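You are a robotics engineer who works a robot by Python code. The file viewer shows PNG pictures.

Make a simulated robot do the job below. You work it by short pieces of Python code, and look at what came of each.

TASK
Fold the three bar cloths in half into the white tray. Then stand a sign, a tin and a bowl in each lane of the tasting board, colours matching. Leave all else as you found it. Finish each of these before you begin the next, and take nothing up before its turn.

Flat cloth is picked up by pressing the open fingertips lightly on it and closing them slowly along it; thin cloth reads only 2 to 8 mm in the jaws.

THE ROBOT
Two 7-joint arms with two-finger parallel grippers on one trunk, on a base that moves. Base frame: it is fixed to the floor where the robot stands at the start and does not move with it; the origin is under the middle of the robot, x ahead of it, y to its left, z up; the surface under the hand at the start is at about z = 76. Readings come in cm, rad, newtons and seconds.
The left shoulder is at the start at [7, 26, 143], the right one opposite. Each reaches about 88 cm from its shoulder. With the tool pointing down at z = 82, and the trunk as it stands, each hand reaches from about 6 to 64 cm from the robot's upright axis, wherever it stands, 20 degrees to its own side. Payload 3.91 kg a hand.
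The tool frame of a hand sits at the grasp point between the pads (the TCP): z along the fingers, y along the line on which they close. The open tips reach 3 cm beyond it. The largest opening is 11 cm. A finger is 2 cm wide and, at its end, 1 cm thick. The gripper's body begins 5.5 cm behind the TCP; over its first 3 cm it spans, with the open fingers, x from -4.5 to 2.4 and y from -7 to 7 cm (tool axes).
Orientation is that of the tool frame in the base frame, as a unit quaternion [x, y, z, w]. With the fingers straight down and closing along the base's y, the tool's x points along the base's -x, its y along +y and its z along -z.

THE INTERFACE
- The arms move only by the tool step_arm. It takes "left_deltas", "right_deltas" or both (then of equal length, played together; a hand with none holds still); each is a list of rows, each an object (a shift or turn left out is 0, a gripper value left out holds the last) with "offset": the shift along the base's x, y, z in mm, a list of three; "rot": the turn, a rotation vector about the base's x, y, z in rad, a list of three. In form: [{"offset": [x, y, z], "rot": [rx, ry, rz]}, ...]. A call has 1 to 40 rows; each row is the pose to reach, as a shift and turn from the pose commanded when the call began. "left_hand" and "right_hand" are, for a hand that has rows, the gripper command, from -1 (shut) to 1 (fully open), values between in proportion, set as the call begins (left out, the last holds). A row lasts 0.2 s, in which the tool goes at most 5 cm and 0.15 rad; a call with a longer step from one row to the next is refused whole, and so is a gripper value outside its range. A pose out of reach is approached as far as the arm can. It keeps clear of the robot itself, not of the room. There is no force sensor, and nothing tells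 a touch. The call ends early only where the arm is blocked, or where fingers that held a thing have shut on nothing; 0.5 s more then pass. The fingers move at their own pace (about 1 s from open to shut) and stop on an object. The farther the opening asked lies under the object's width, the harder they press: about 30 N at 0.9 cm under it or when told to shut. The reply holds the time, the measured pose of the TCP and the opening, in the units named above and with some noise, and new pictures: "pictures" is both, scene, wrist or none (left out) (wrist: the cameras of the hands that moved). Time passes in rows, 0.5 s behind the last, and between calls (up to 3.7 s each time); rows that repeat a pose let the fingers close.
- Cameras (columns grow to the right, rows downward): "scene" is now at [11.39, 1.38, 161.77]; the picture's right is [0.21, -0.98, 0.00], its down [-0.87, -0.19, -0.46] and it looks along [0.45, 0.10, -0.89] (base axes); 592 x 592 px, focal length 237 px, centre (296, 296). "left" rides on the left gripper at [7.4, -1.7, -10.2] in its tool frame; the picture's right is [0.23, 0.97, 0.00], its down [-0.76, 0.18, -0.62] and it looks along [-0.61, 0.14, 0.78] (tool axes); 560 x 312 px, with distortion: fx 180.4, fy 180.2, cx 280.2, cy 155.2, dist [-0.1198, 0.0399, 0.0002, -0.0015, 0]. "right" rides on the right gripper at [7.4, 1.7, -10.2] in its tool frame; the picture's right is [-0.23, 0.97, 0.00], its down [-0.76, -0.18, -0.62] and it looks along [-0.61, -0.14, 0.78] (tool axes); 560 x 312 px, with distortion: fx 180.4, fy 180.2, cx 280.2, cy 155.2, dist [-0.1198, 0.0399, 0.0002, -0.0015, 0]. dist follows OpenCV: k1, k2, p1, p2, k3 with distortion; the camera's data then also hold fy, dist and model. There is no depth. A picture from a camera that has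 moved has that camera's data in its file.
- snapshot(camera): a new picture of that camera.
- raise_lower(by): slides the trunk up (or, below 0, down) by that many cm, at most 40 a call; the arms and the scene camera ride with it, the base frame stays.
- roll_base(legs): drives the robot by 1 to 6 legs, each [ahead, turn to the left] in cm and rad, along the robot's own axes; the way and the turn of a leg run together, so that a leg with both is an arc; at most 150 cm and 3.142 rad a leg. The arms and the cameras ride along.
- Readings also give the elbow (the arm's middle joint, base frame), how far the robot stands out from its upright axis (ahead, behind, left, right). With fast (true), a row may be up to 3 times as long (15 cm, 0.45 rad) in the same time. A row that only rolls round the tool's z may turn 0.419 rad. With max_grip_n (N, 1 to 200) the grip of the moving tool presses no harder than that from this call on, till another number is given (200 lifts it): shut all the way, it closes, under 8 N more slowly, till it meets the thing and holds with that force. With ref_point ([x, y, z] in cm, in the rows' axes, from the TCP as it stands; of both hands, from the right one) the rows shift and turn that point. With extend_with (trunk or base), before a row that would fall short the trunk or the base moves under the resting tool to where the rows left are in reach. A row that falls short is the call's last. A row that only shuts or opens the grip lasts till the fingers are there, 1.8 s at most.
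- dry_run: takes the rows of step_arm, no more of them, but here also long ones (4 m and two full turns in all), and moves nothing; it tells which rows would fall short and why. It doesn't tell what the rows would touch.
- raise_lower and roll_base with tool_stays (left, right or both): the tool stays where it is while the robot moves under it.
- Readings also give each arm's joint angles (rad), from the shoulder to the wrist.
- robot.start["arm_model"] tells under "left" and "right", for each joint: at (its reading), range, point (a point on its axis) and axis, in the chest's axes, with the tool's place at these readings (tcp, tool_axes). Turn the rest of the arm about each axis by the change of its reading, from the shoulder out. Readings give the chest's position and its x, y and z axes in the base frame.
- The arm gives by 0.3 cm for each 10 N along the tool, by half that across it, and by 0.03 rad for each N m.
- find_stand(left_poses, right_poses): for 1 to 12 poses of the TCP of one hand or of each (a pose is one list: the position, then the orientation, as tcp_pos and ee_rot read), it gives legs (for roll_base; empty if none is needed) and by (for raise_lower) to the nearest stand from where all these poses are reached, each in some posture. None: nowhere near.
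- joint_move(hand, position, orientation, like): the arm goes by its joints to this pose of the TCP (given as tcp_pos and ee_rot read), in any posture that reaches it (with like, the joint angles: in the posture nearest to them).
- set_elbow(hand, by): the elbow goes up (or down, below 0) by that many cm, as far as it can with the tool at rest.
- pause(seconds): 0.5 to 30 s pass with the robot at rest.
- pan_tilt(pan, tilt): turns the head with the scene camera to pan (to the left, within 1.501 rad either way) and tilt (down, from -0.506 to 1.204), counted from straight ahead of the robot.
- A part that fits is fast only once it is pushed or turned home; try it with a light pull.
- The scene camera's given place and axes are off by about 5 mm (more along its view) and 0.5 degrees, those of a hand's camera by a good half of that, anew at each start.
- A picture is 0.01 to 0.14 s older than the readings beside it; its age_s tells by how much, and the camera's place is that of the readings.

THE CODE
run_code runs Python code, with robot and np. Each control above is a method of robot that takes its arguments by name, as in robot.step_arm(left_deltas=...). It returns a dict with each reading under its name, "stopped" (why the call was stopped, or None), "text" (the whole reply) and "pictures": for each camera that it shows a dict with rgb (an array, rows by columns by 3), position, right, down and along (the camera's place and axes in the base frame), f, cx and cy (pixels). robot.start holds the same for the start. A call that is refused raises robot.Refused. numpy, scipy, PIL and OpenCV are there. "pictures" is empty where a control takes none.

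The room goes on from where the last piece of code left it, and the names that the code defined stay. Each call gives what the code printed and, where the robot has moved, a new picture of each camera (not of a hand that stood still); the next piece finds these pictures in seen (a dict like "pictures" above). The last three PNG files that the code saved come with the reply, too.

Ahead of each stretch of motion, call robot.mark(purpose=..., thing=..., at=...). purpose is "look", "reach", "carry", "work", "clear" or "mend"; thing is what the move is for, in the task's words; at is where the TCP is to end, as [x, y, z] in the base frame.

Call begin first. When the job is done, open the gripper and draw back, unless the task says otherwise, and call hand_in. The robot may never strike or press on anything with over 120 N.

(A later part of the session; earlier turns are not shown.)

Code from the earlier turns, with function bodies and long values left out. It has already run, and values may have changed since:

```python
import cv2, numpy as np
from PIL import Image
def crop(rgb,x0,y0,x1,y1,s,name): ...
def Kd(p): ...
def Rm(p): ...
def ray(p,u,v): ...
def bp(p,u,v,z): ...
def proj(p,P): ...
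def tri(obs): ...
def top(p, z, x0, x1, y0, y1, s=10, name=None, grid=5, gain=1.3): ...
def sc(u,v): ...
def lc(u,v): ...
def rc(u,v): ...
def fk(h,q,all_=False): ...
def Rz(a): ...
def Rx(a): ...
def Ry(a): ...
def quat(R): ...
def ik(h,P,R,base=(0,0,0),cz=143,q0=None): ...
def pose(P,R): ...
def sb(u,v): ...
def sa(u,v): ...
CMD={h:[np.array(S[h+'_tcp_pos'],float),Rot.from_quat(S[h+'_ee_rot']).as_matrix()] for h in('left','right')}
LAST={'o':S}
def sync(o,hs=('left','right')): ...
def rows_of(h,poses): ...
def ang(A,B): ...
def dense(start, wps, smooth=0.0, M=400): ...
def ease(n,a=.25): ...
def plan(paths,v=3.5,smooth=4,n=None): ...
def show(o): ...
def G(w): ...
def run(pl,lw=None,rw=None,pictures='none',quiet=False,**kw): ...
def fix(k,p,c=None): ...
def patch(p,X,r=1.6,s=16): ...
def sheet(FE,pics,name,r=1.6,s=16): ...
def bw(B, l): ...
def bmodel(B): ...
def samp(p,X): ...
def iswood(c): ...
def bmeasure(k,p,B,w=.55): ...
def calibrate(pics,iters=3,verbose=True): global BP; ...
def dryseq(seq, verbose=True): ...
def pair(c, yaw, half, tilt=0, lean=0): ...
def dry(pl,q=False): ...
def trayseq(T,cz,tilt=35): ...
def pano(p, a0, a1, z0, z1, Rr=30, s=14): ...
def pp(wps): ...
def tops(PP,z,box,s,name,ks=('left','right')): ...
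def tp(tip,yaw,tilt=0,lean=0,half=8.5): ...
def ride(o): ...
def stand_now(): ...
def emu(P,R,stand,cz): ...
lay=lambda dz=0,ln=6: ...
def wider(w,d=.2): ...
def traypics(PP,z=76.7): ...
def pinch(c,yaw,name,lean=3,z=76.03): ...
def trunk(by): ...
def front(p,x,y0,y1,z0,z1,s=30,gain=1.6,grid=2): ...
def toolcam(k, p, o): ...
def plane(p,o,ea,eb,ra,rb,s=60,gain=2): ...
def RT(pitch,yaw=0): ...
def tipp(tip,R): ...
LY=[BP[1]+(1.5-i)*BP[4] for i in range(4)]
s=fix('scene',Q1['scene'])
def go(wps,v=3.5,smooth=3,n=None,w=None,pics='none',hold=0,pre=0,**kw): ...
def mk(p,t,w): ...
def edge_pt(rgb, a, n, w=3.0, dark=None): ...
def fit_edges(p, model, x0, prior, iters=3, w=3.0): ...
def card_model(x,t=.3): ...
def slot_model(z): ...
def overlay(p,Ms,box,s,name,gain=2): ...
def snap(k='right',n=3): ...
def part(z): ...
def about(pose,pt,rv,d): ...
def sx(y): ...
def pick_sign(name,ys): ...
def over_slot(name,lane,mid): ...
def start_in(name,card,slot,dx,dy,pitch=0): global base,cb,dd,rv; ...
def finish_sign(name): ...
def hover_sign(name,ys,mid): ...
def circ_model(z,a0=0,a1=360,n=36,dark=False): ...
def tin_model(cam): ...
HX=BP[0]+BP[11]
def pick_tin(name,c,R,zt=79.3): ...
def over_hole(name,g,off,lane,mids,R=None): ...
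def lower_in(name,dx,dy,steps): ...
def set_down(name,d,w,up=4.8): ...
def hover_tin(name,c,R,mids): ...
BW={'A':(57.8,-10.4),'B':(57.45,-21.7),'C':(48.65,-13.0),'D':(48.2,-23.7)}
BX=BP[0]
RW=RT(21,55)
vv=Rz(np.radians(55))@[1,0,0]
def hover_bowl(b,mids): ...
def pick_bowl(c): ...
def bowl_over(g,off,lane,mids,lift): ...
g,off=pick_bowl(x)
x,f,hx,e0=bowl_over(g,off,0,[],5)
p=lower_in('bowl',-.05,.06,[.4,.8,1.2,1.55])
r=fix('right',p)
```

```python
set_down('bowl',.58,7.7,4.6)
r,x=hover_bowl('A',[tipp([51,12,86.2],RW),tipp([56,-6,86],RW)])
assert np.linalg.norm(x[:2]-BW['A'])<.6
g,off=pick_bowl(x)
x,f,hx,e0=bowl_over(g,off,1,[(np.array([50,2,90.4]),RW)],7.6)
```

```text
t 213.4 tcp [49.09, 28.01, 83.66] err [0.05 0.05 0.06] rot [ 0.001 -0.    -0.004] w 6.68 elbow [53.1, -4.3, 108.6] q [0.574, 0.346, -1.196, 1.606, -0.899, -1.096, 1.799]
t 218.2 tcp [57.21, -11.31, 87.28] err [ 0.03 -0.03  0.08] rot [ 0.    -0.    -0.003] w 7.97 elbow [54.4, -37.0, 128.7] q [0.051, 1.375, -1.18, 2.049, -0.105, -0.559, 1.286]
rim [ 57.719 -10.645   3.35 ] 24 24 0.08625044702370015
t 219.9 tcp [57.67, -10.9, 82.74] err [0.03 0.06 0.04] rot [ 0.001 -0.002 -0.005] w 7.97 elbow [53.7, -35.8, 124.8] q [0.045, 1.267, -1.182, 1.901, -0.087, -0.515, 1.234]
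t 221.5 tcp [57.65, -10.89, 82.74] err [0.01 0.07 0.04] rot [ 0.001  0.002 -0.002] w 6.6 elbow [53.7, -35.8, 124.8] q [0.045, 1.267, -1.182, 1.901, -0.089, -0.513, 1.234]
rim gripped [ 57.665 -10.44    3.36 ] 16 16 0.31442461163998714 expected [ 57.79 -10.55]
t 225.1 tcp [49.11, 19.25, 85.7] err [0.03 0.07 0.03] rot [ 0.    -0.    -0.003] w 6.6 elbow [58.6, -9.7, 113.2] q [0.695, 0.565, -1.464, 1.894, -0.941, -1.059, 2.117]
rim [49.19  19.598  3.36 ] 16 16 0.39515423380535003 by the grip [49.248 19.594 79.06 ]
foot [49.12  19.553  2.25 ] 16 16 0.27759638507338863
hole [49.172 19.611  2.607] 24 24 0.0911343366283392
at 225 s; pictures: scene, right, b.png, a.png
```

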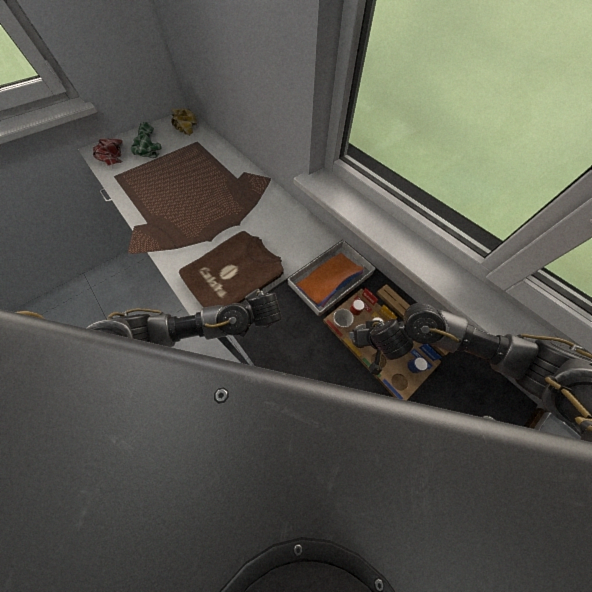

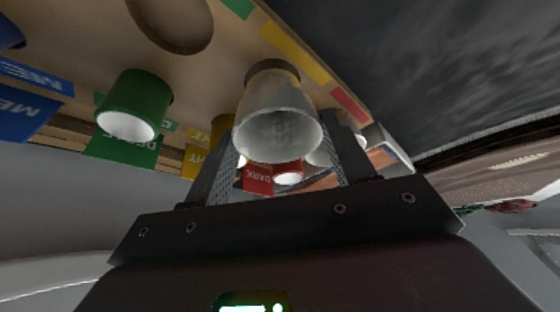

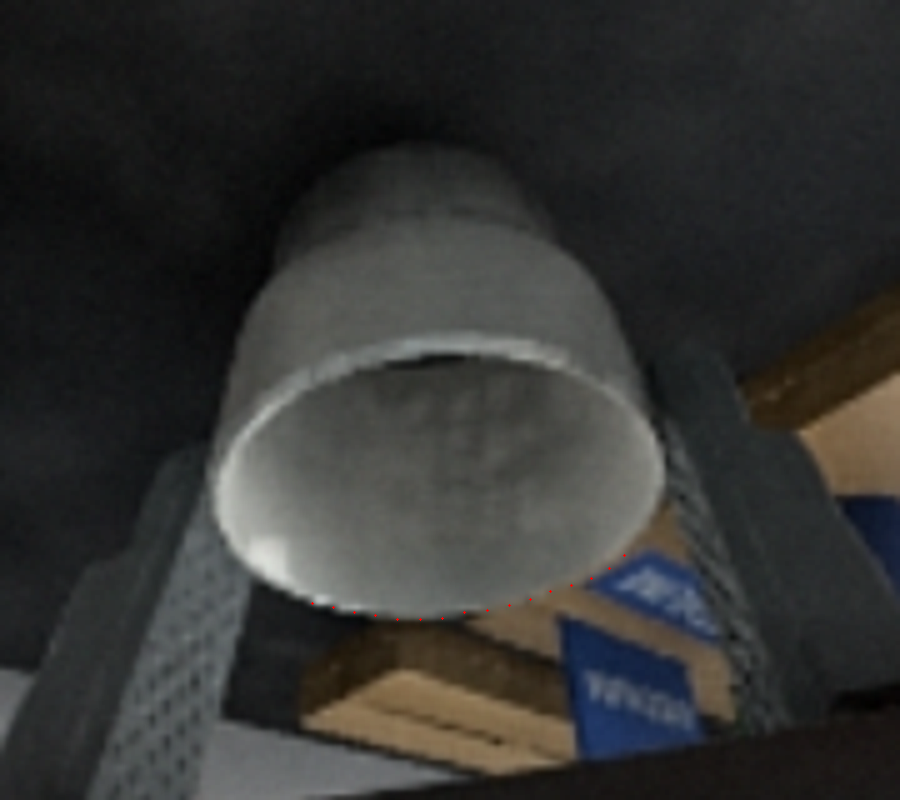

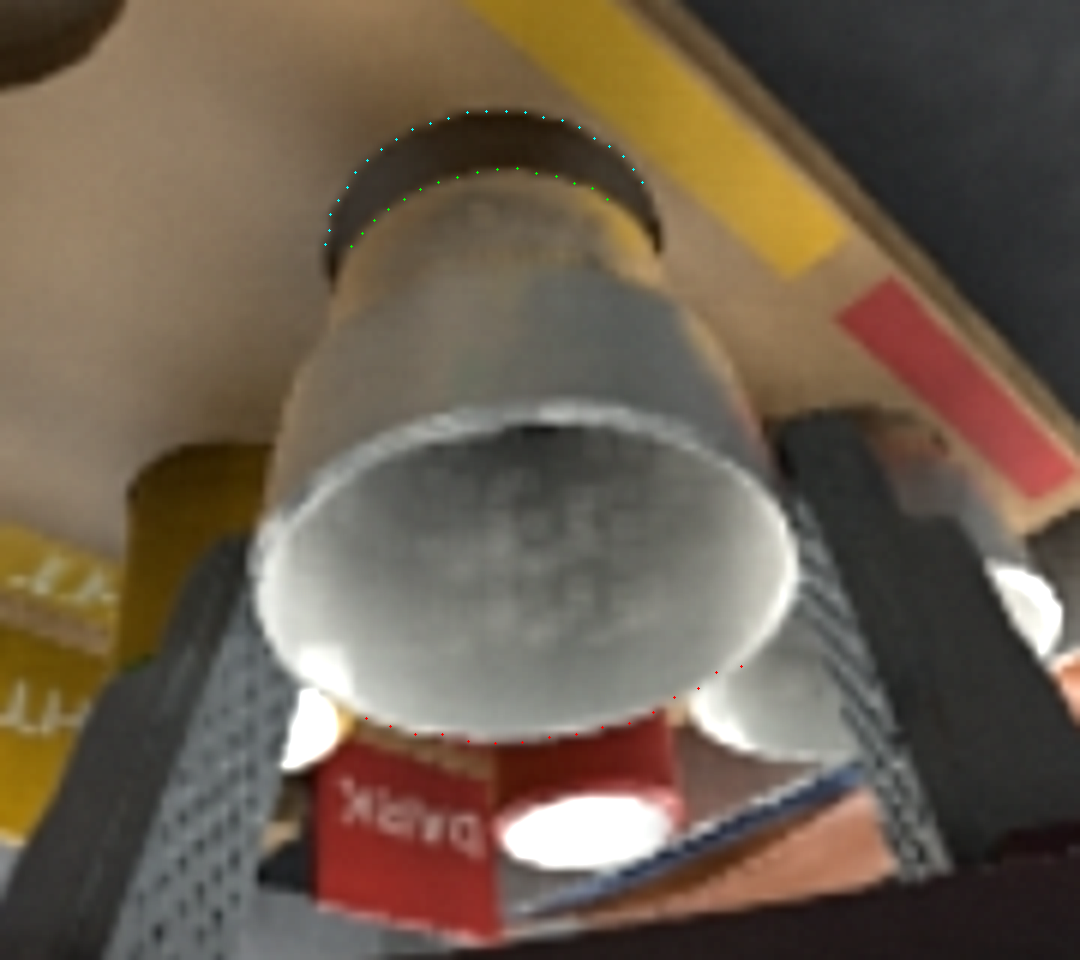

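```python
p=lower_in('bowl',-.03,-.01,[.4,.8,1.2,1.55])
err=LAST['o']['right_tcp_pos'][2]-CMD['right'][0][2]
overlay(p,[],(190,40,370,200),4,'c.png',1.5)
assert err<.2
set_down('bowl',.55,7.7,4.6)
r,x=hover_bowl('D',[tipp([49.5,4,86],RW),tipp([48.4,-18,85.5],RW)])
assert np.linalg.norm(x[:2]-BW['D'])<.6
g,off=pick_bowl(x)
x,f,hx,e0=bowl_over(g,off,2,[],5)
```

```text
[49.09, 19.22, 84.15] err [0.04 0.05 0.03] 6.6
t 226.8 tcp [49.09, 19.22, 83.64] err [0.04 0.05 0.07] rot [ 0.001  0.002 -0.002] w 6.6 elbow [58.1, -10.2, 112.8] q [0.674, 0.569, -1.506, 1.836, -0.777, -1.042, 1.981]
t 231.8 tcp [47.63, -24.59, 87.27] err [ 0.05 -0.01  0.07] rot [ 0.002  0.001 -0.002] w 8.01 elbow [52.5, -39.6, 132.3] q [-0.246, 1.477, -1.527, 2.025, 0.592, -0.356, 0.998]
rim [ 47.952 -24.003   3.334] 24 24 0.1477007526319938
t 233.3 tcp [47.89, -24.24, 82.76] err [0.01 0.08 0.06] rot [ 0.004  0.002 -0.002] w 8.01 elbow [51.7, -38.9, 128.3] q [-0.157, 1.37, -1.578, 1.883, 0.55, -0.34, 1.038]
t 234.9 tcp [47.92, -24.28, 82.74] err [0.04 0.04 0.04] rot [ 0.003  0.003 -0.004] w 6.7 elbow [51.7, -38.9, 128.3] q [-0.157, 1.37, -1.576, 1.88, 0.546, -0.337, 1.042]
rim gripped [ 47.948 -23.943   3.36 ] 16 16 0.14108215464859258 expected [ 48.02 -23.9 ]
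t 238.3 tcp [49.18, 10.46, 85.72] err [0.06 0.09 0.05] rot [ 0.004  0.002 -0.004] w 6.7 elbow [57.2, -20.4, 114.2] q [0.497, 0.808, -1.388, 2.063, -0.653, -1.084, 1.792]
rim [49.247 10.799  3.36 ] 16 16 0.2176465995417254 by the grip [49.281 10.836 79.08 ]
foot [49.215 10.721  2.25 ] 16 16 0.2388514414724831
hole [49.171 10.814  2.595] 24 24 0.08289642327533571
at 238 s; pictures: scene, right, c.png, b.png, a.png
```

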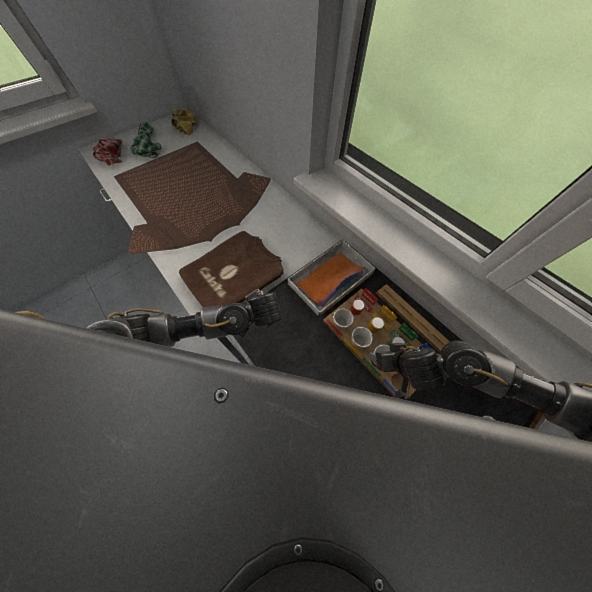

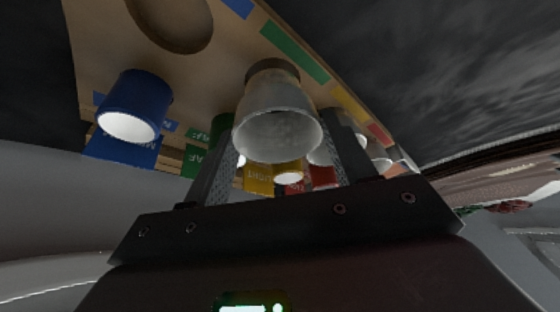

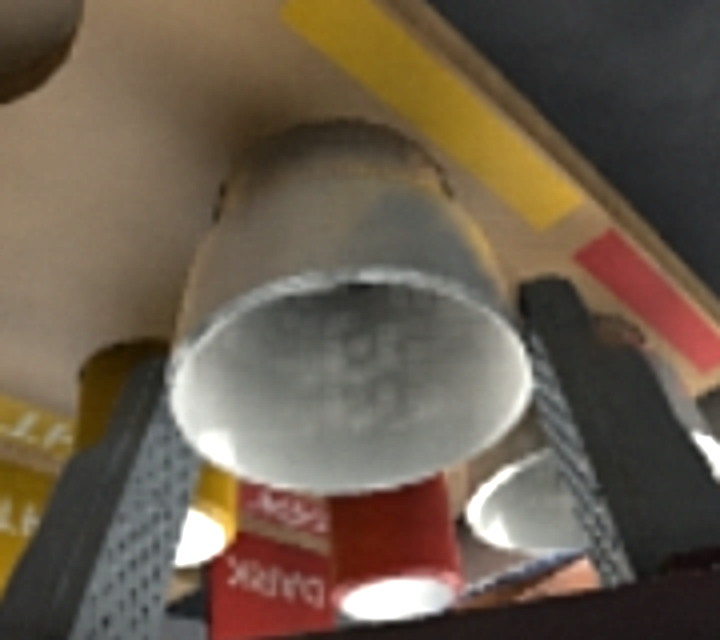

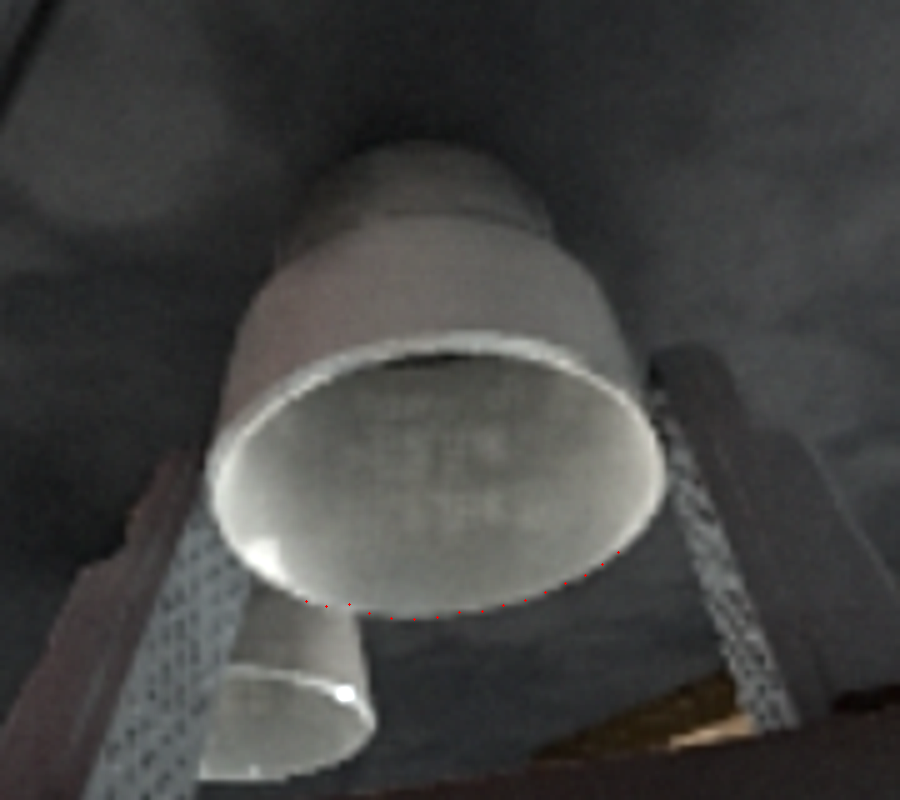

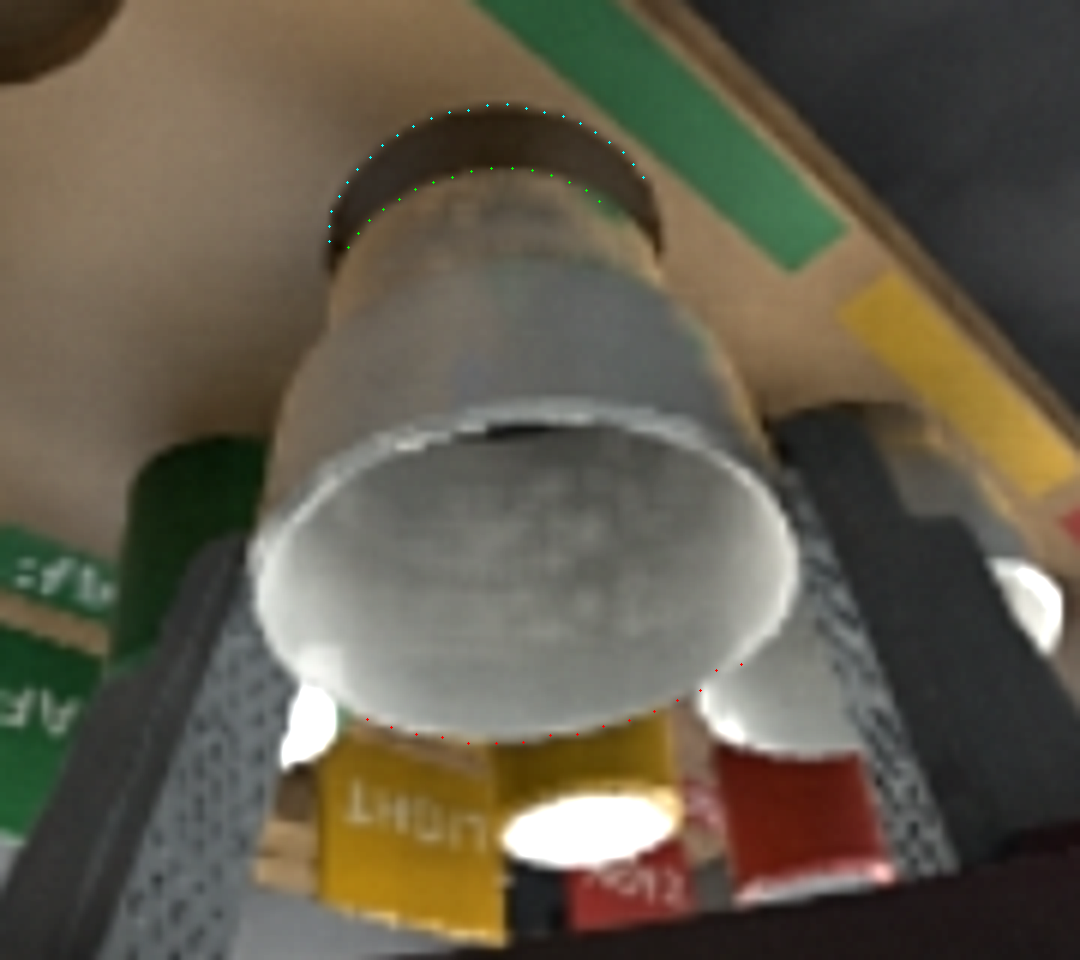

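```python
p=lower_in('bowl',-.09,-.02,[.4,.8,1.2,1.55])
err=LAST['o']['right_tcp_pos'][2]-CMD['right'][0][2]
overlay(p,[],(190,40,370,200),4,'c.png',1.5)
assert err<.2
set_down('bowl',.57,7.7,4.6)
r,x=hover_bowl('B',[tipp([51,0,86.2],RW),tipp([56,-17,85.5],RW)])
assert np.linalg.norm(x[:2]-BW['B'])<.6
g,off=pick_bowl(x)
x,f,hx,e0=bowl_over(g,off,3,[(np.array([50.3,-7,87.7]),RW)],5)
```

```text
[49.06, 10.41, 84.15] err [0.03 0.06 0.03] 6.7
t 240.2 tcp [49.1, 10.41, 83.62] err [0.07 0.06 0.07] rot [ 0.004  0.002 -0.002] w 6.7 elbow [56.7, -20.6, 113.7] q [0.483, 0.803, -1.443, 2.002, -0.482, -1.056, 1.658]
t 244.5 tcp [56.84, -22.55, 87.25] err [0.01 0.03 0.05] rot [ 0.001  0.003 -0.004] w 7.99 elbow [54.1, -38.69, 134.1] q [-0.044, 1.529, -1.396, 1.925, 0.229, -0.279, 1.204]
rim [ 57.288 -22.036   3.314] 24 24 0.10966114284043717
t 246.2 tcp [57.22, -22.33, 82.74] err [0.01 0.02 0.04] rot [ 0.001  0.004 -0.004] w 7.99 elbow [53.5, -38.1, 129.8] q [-0.038, 1.412, -1.384, 1.782, 0.206, -0.25, 1.196]
t 247.8 tcp [57.23, -22.32, 82.8] err [0.02 0.03 0.1 ] rot [-0.     0.002 -0.004] w 6.61 elbow [53.5, -38.1, 129.8] q [-0.038, 1.414, -1.382, 1.785, 0.206, -0.251, 1.196]
rim gripped [ 57.258 -22.003   3.36 ] 16 16 0.12136361903680752 expected [ 57.36 -21.94]
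t 250.6 tcp [49.16, 1.64, 85.8] err [0.07 0.06 0.07] rot [ 0.001  0.003 -0.004] w 6.61 elbow [54.7, -29.7, 117.9] q [0.264, 1.037, -1.347, 2.152, -0.218, -1.0, 1.381]
rim [49.179  1.935  3.36 ] 16 16 0.15945328167071998 by the grip [49.287  2.022 79.1  ]
foot [49.152  1.878  2.25 ] 16 16 0.32420071161494385
hole [49.157  2.013  2.598] 24 24 0.14233166246940013
at 251 s; pictures: scene, right, c.png, b.png, a.png
```

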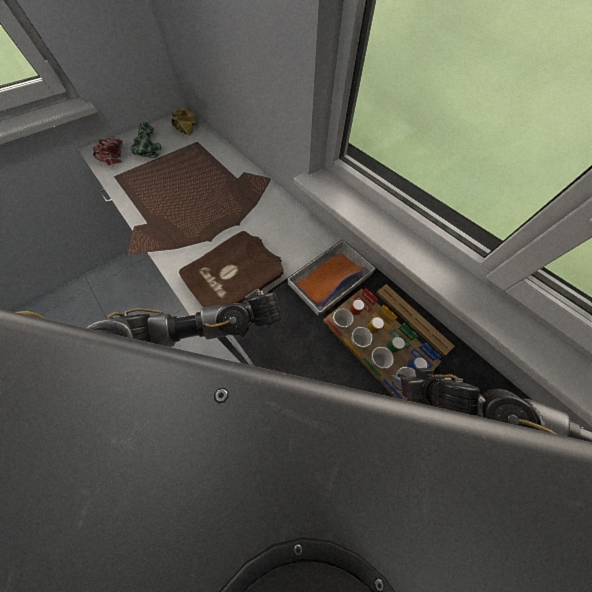

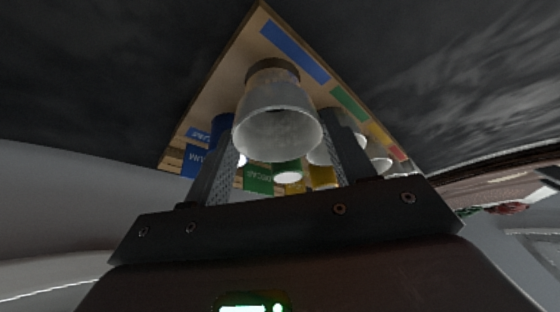

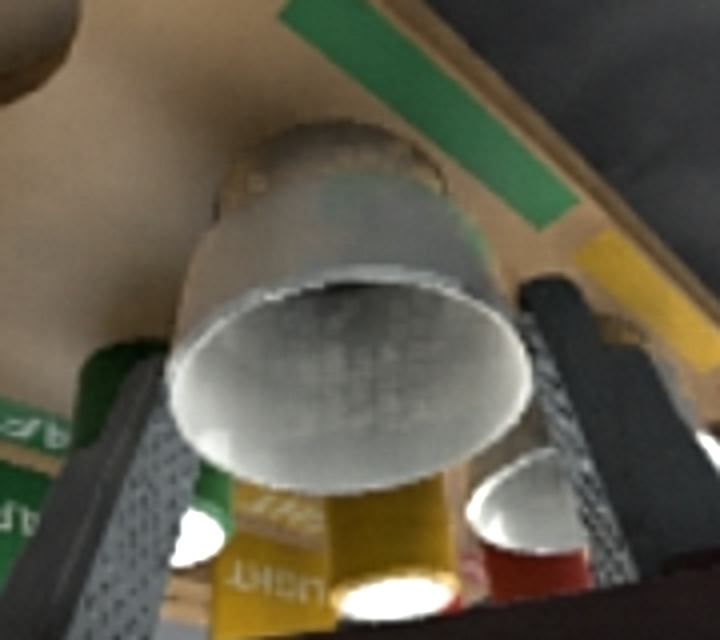

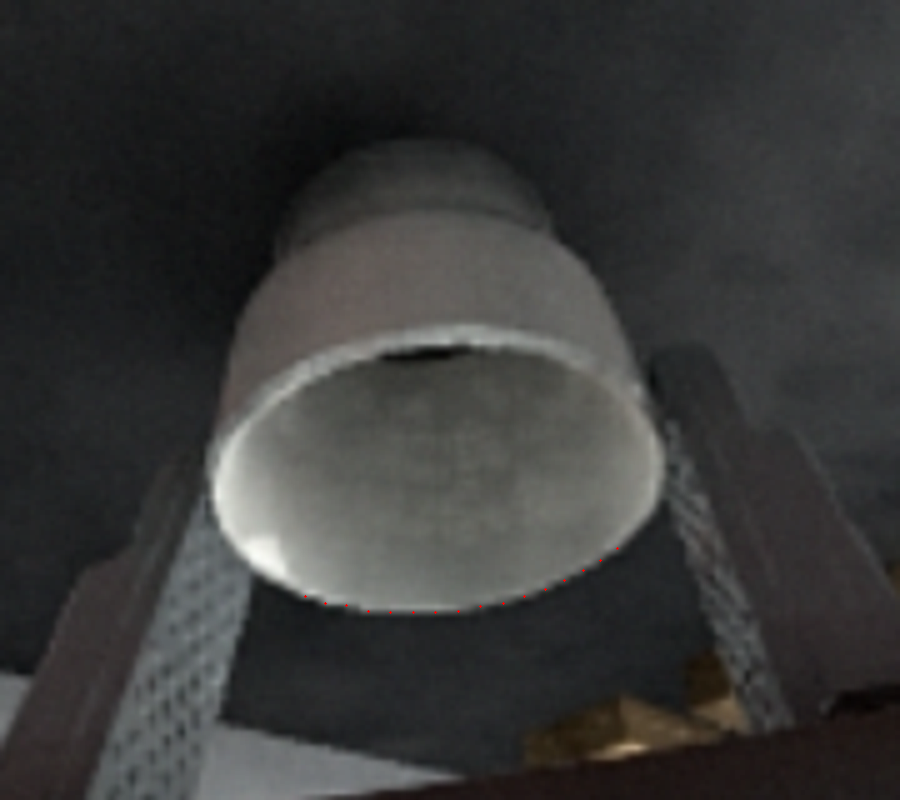

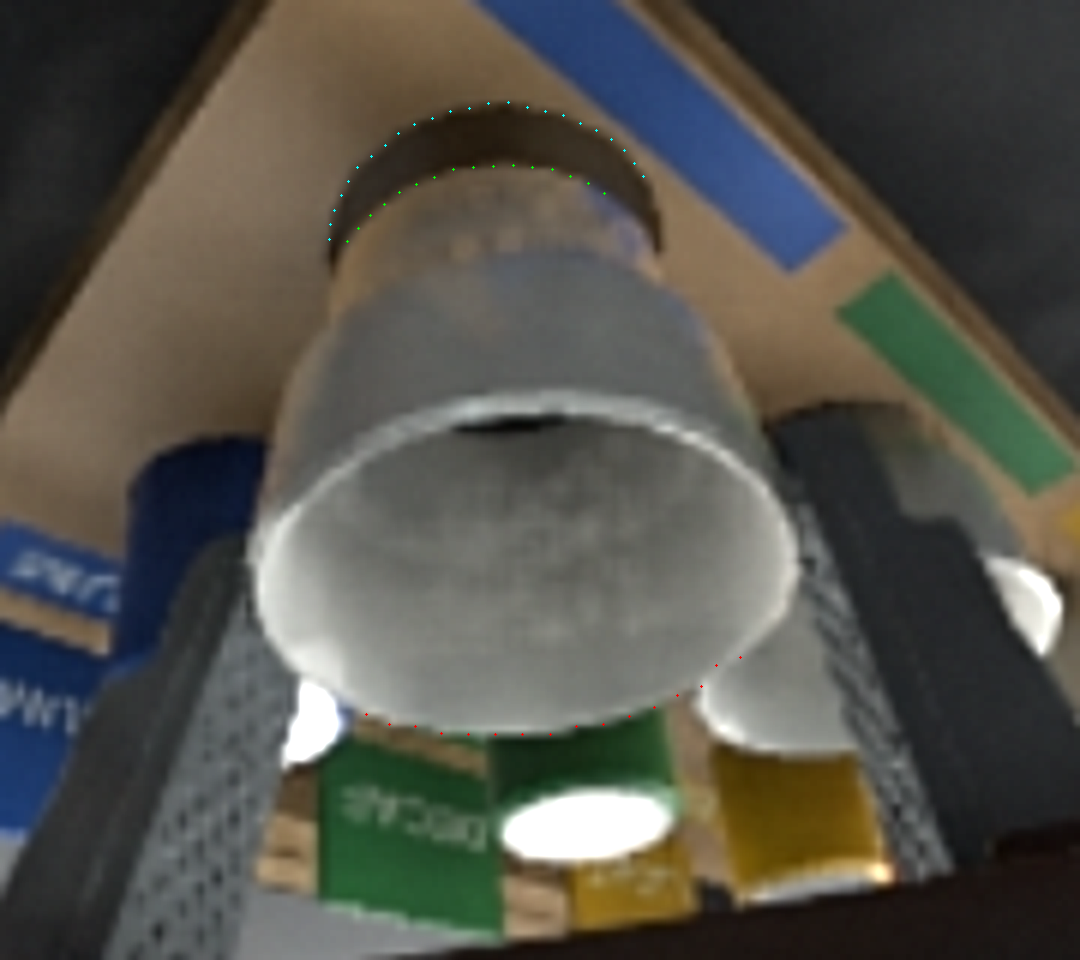

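```python
p=lower_in('bowl',-.06,.02,[.4,.8,1.2,1.55])
err=LAST['o']['right_tcp_pos'][2]-CMD['right'][0][2]
assert err<.2
set_down('bowl',.6,7.7,4.6)
e=(np.array([42,-12,97.]),RT(21,48)); mk('clear','bowl',e)
pl=plan({'right':[(np.array([47,-2,93.]),RW),e]},v=3.5,smooth=4); d=dry(pl); assert 'every row' in d['text']
o=run(pl,rw=11,pictures='none')
ps,_=snap('scene',4); pr,_=snap('right',3)
crop(ps['rgb'],270,225,480,410,6,'a.png')
s=fix('scene',ps)
top(s,82.7,42,78,-6,56,20,'b.png',grid=2,gain=1.5)
crop(pr['rgb'],160,0,480,220,4,'c.png')
```

```text
[49.03, 1.6, 84.24] err [-0.    0.    0.06] 6.61
t 252.4 tcp [49.08, 1.62, 83.67] err [0.05 0.02 0.09] rot [ 0.001  0.003 -0.004] w 6.61 elbow [53.9, -29.5, 116.8] q [0.232, 1.007, -1.353, 2.084, -0.134, -0.963, 1.302]
    right hand would fall short: row 5, 6, 7 (row 5: joint 4 at its end (1 is at the shoulder); short by 2.2 cm and 0.017 rad; the last pose is in reach with the trunk moved by -55.0 cm
Traceback (most recent call last):
  File "code72", line 7, in <module>
    pl=plan({'right':[(np.array([47,-2,93.]),RW),e]},v=3.5,smooth=4); d=dry(pl); assert 'every row' in d['text']
                                                                                        ^^^^^^^^^^^^^^^^^^^^^^^^
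AssertionError
at 255 s; pictures: scene, right
```

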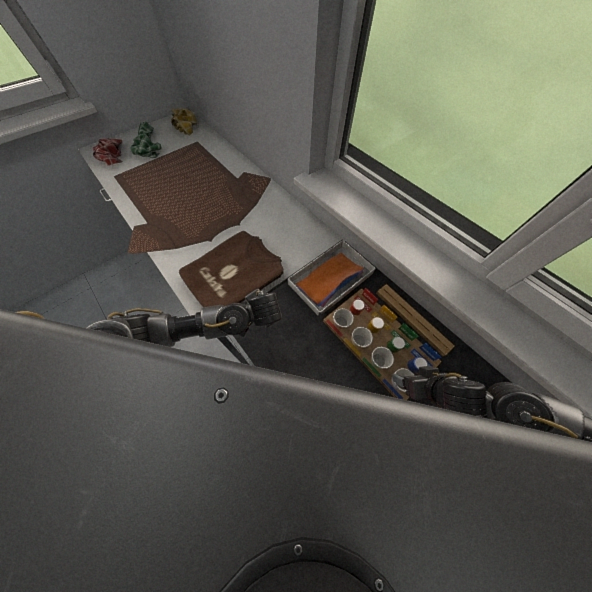

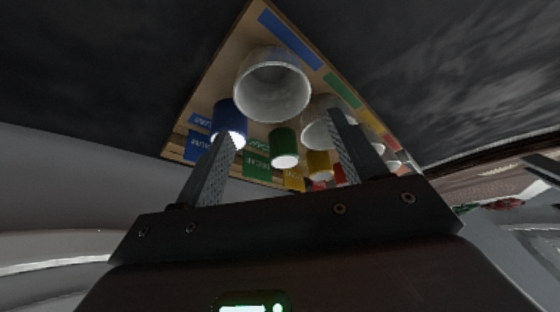

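```python
e=(np.array([50,-20,93.]),RW); mk('clear','bowl',e)
pl=plan({'right':[(np.array([48.5,-4,90.5]),RW),e]},v=3.5,smooth=4); d=dry(pl); assert 'every row' in d['text']
o=run(pl,rw=11,pictures='none')
ps,_=snap('scene',4); pr,_=snap('right',3)
crop(ps['rgb'],270,225,480,410,6,'a.png')
s=fix('scene',ps)
top(s,82.7,42,78,-6,56,20,'b.png',grid=2,gain=1.5)
crop(pr['rgb'],220,60,420,200,6,'c.png')
for i,y in enumerate(LY):
    a=fit_edges(s,circ_model(82.85,0,360,24),[HX,y,1.93],np.array([1,1,.01]),w=2)[0]
    print('lane',i,'tin lid off its hole by',np.round(a[:2]-[HX,y],2))
```

```text
every row is in reach
stopped: None t 257.0
left [29.01, 48.02, 86.06] err [0.01 0.02 0.06] rot err 0.005 w 2.01 elbow [-1.3, 51.5, 106.4] q [0.332, 0.496, -1.176, 1.855, 0.126, -1.655, 0.321]
right [49.95, -19.92, 93.04] err [-0.05  0.08  0.04] rot err 0.005 w 11.0 elbow [54.0, -39.0, 137.0] q [-0.159, 1.606, -1.459, 2.246, 0.452, -0.483, 1.038]
base [8.82, 6.98, 0.662] chest [9.02, 6.92, 138.75] out [44.0, 28.0, 49.0, 71.0]
lane 0 tin lid off its hole by [-0.15 -0.11]
lane 1 tin lid off its hole by [-0.07 -0.09]
lane 2 tin lid off its hole by [-0.11 -0.17]
lane 3 tin lid off its hole by [-0.07 -0.05]
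at 257 s; pictures: scene, right, a.png, b.png, c.png
```

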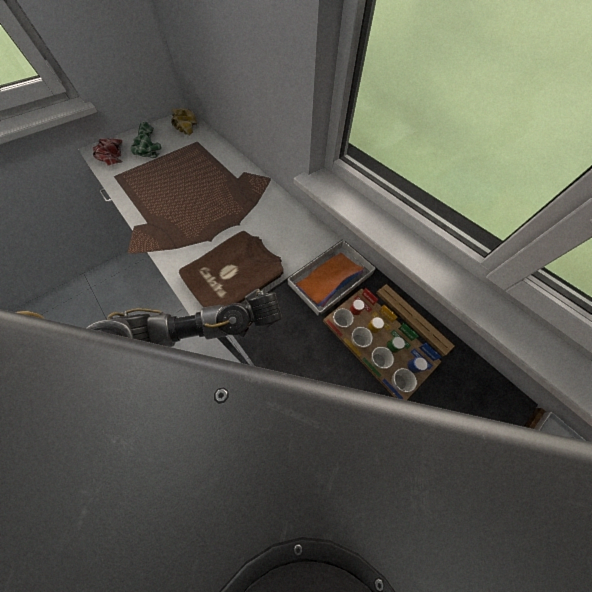

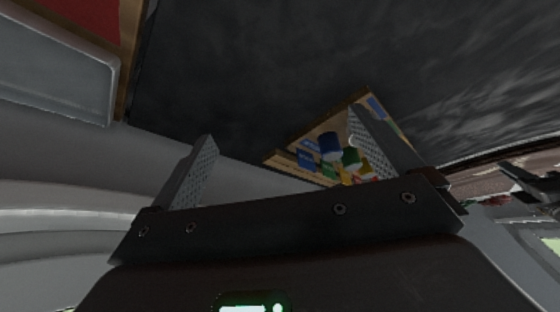

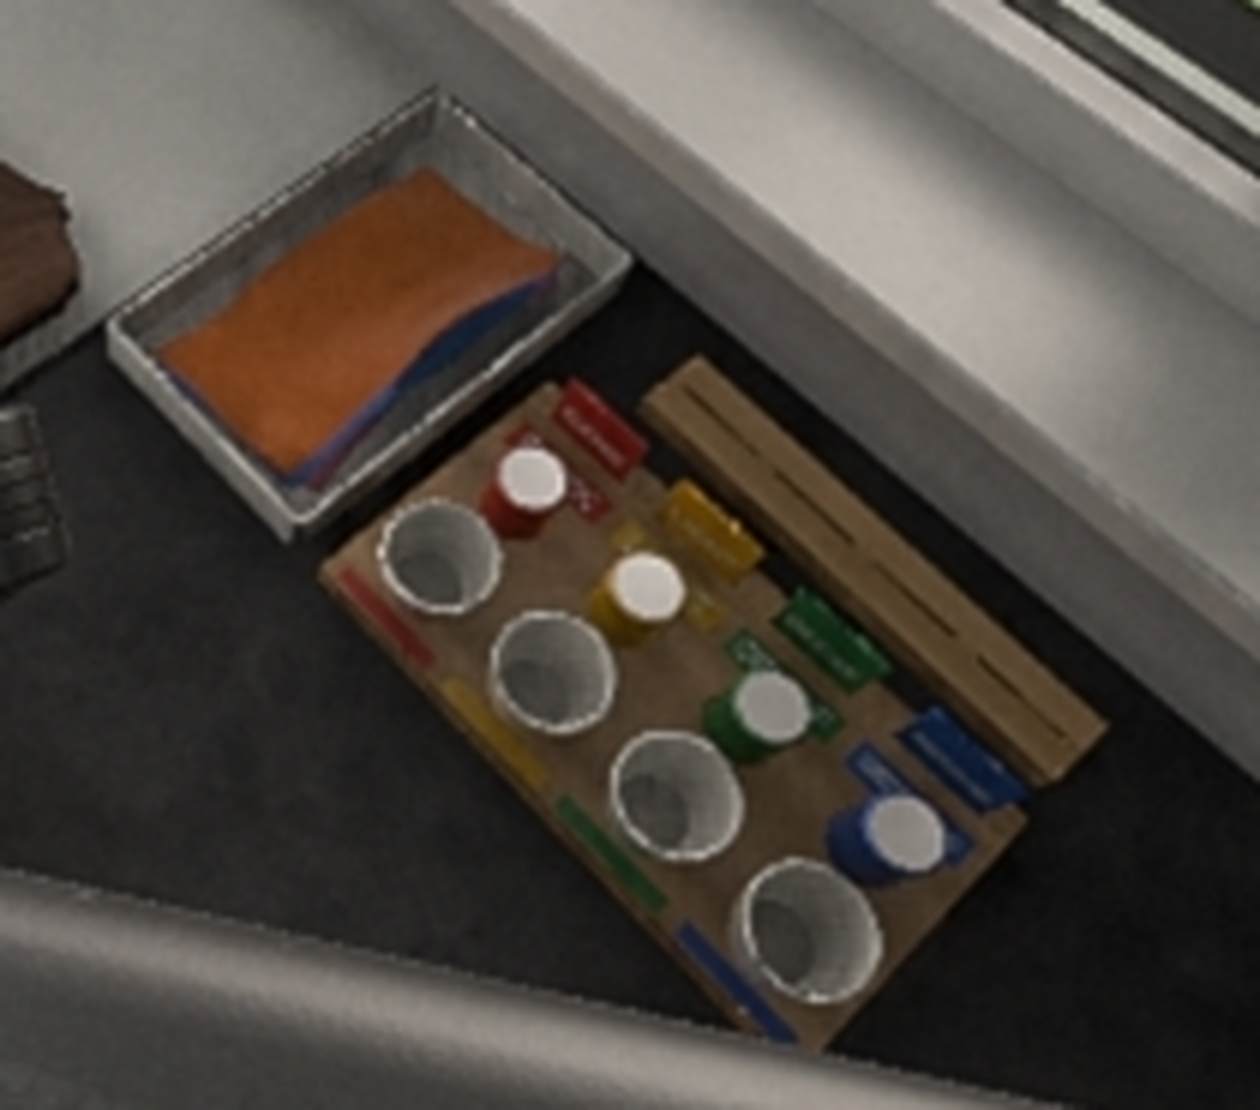

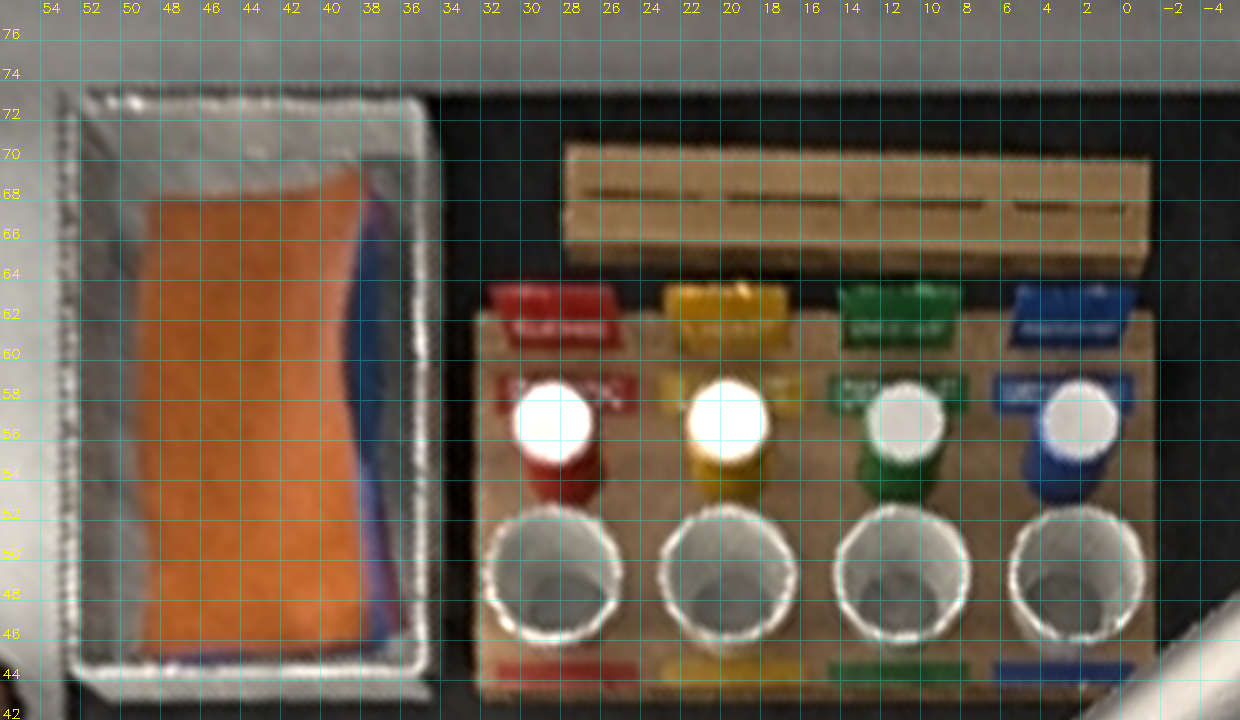

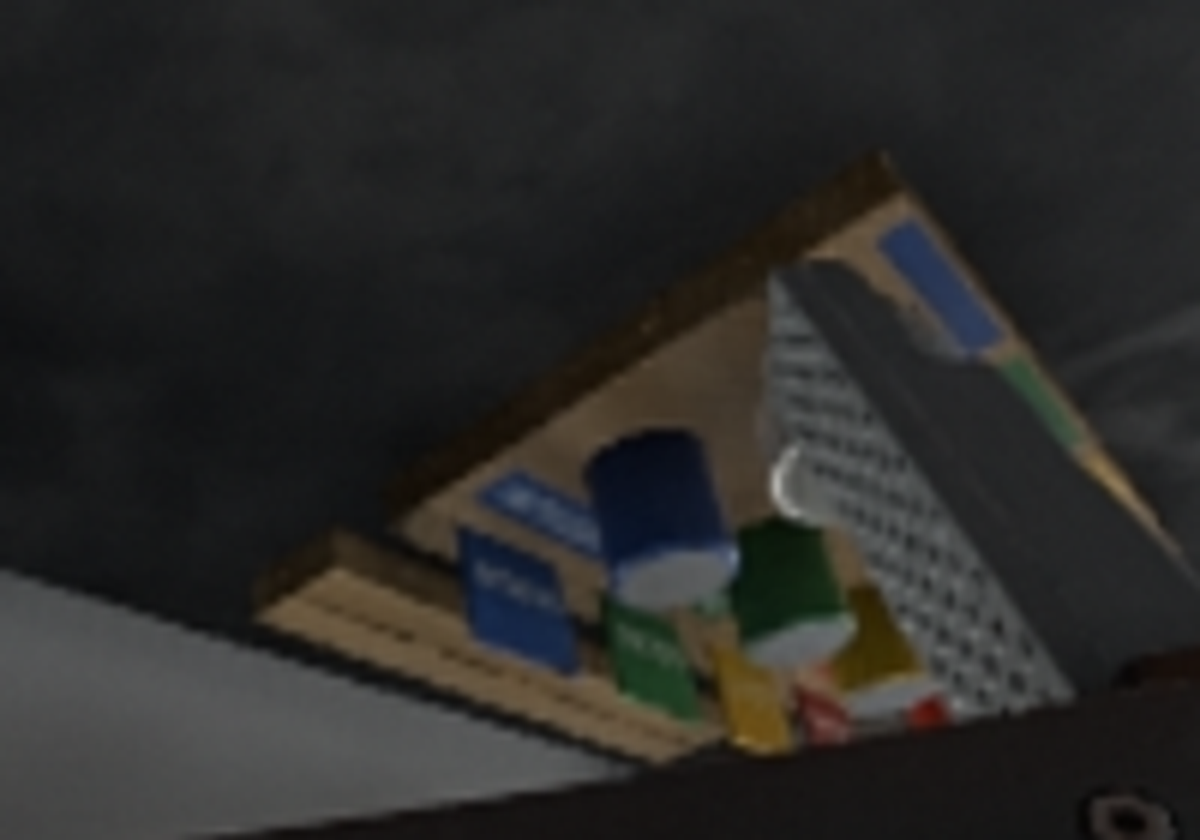

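```python
robot.mark(purpose='clear',thing='bar cloths',at=CMD['left'][0].round(1).tolist())
o=run({'left':[tuple(CMD['left'])]},lw=11,pictures='scene')
```

```text
stopped: None t 258.2
left [29.04, 47.99, 86.03] err [ 0.04 -0.01  0.03] rot err 0.005 w 11.0 elbow [-1.3, 51.5, 106.4] q [0.332, 0.494, -1.176, 1.854, 0.126, -1.656, 0.321]
right [49.93, -19.89, 93.03] err [-0.07  0.11  0.03] rot err 0.005 w 11.0 elbow [54.0, -39.0, 137.0] q [-0.157, 1.606, -1.459, 2.246, 0.45, -0.483, 1.038]
base [8.82, 6.98, 0.662] chest [9.01, 6.91, 138.75] out [46.0, 28.0, 49.0, 71.0]
at 258 s; pictures: scene, left
```

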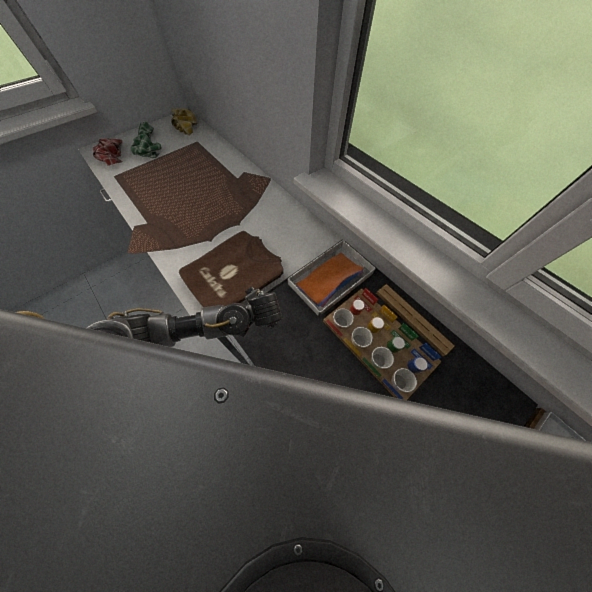

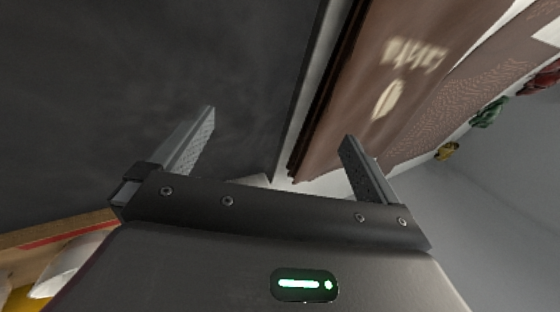

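Request:
hand_in()

```text
Handed in.
```

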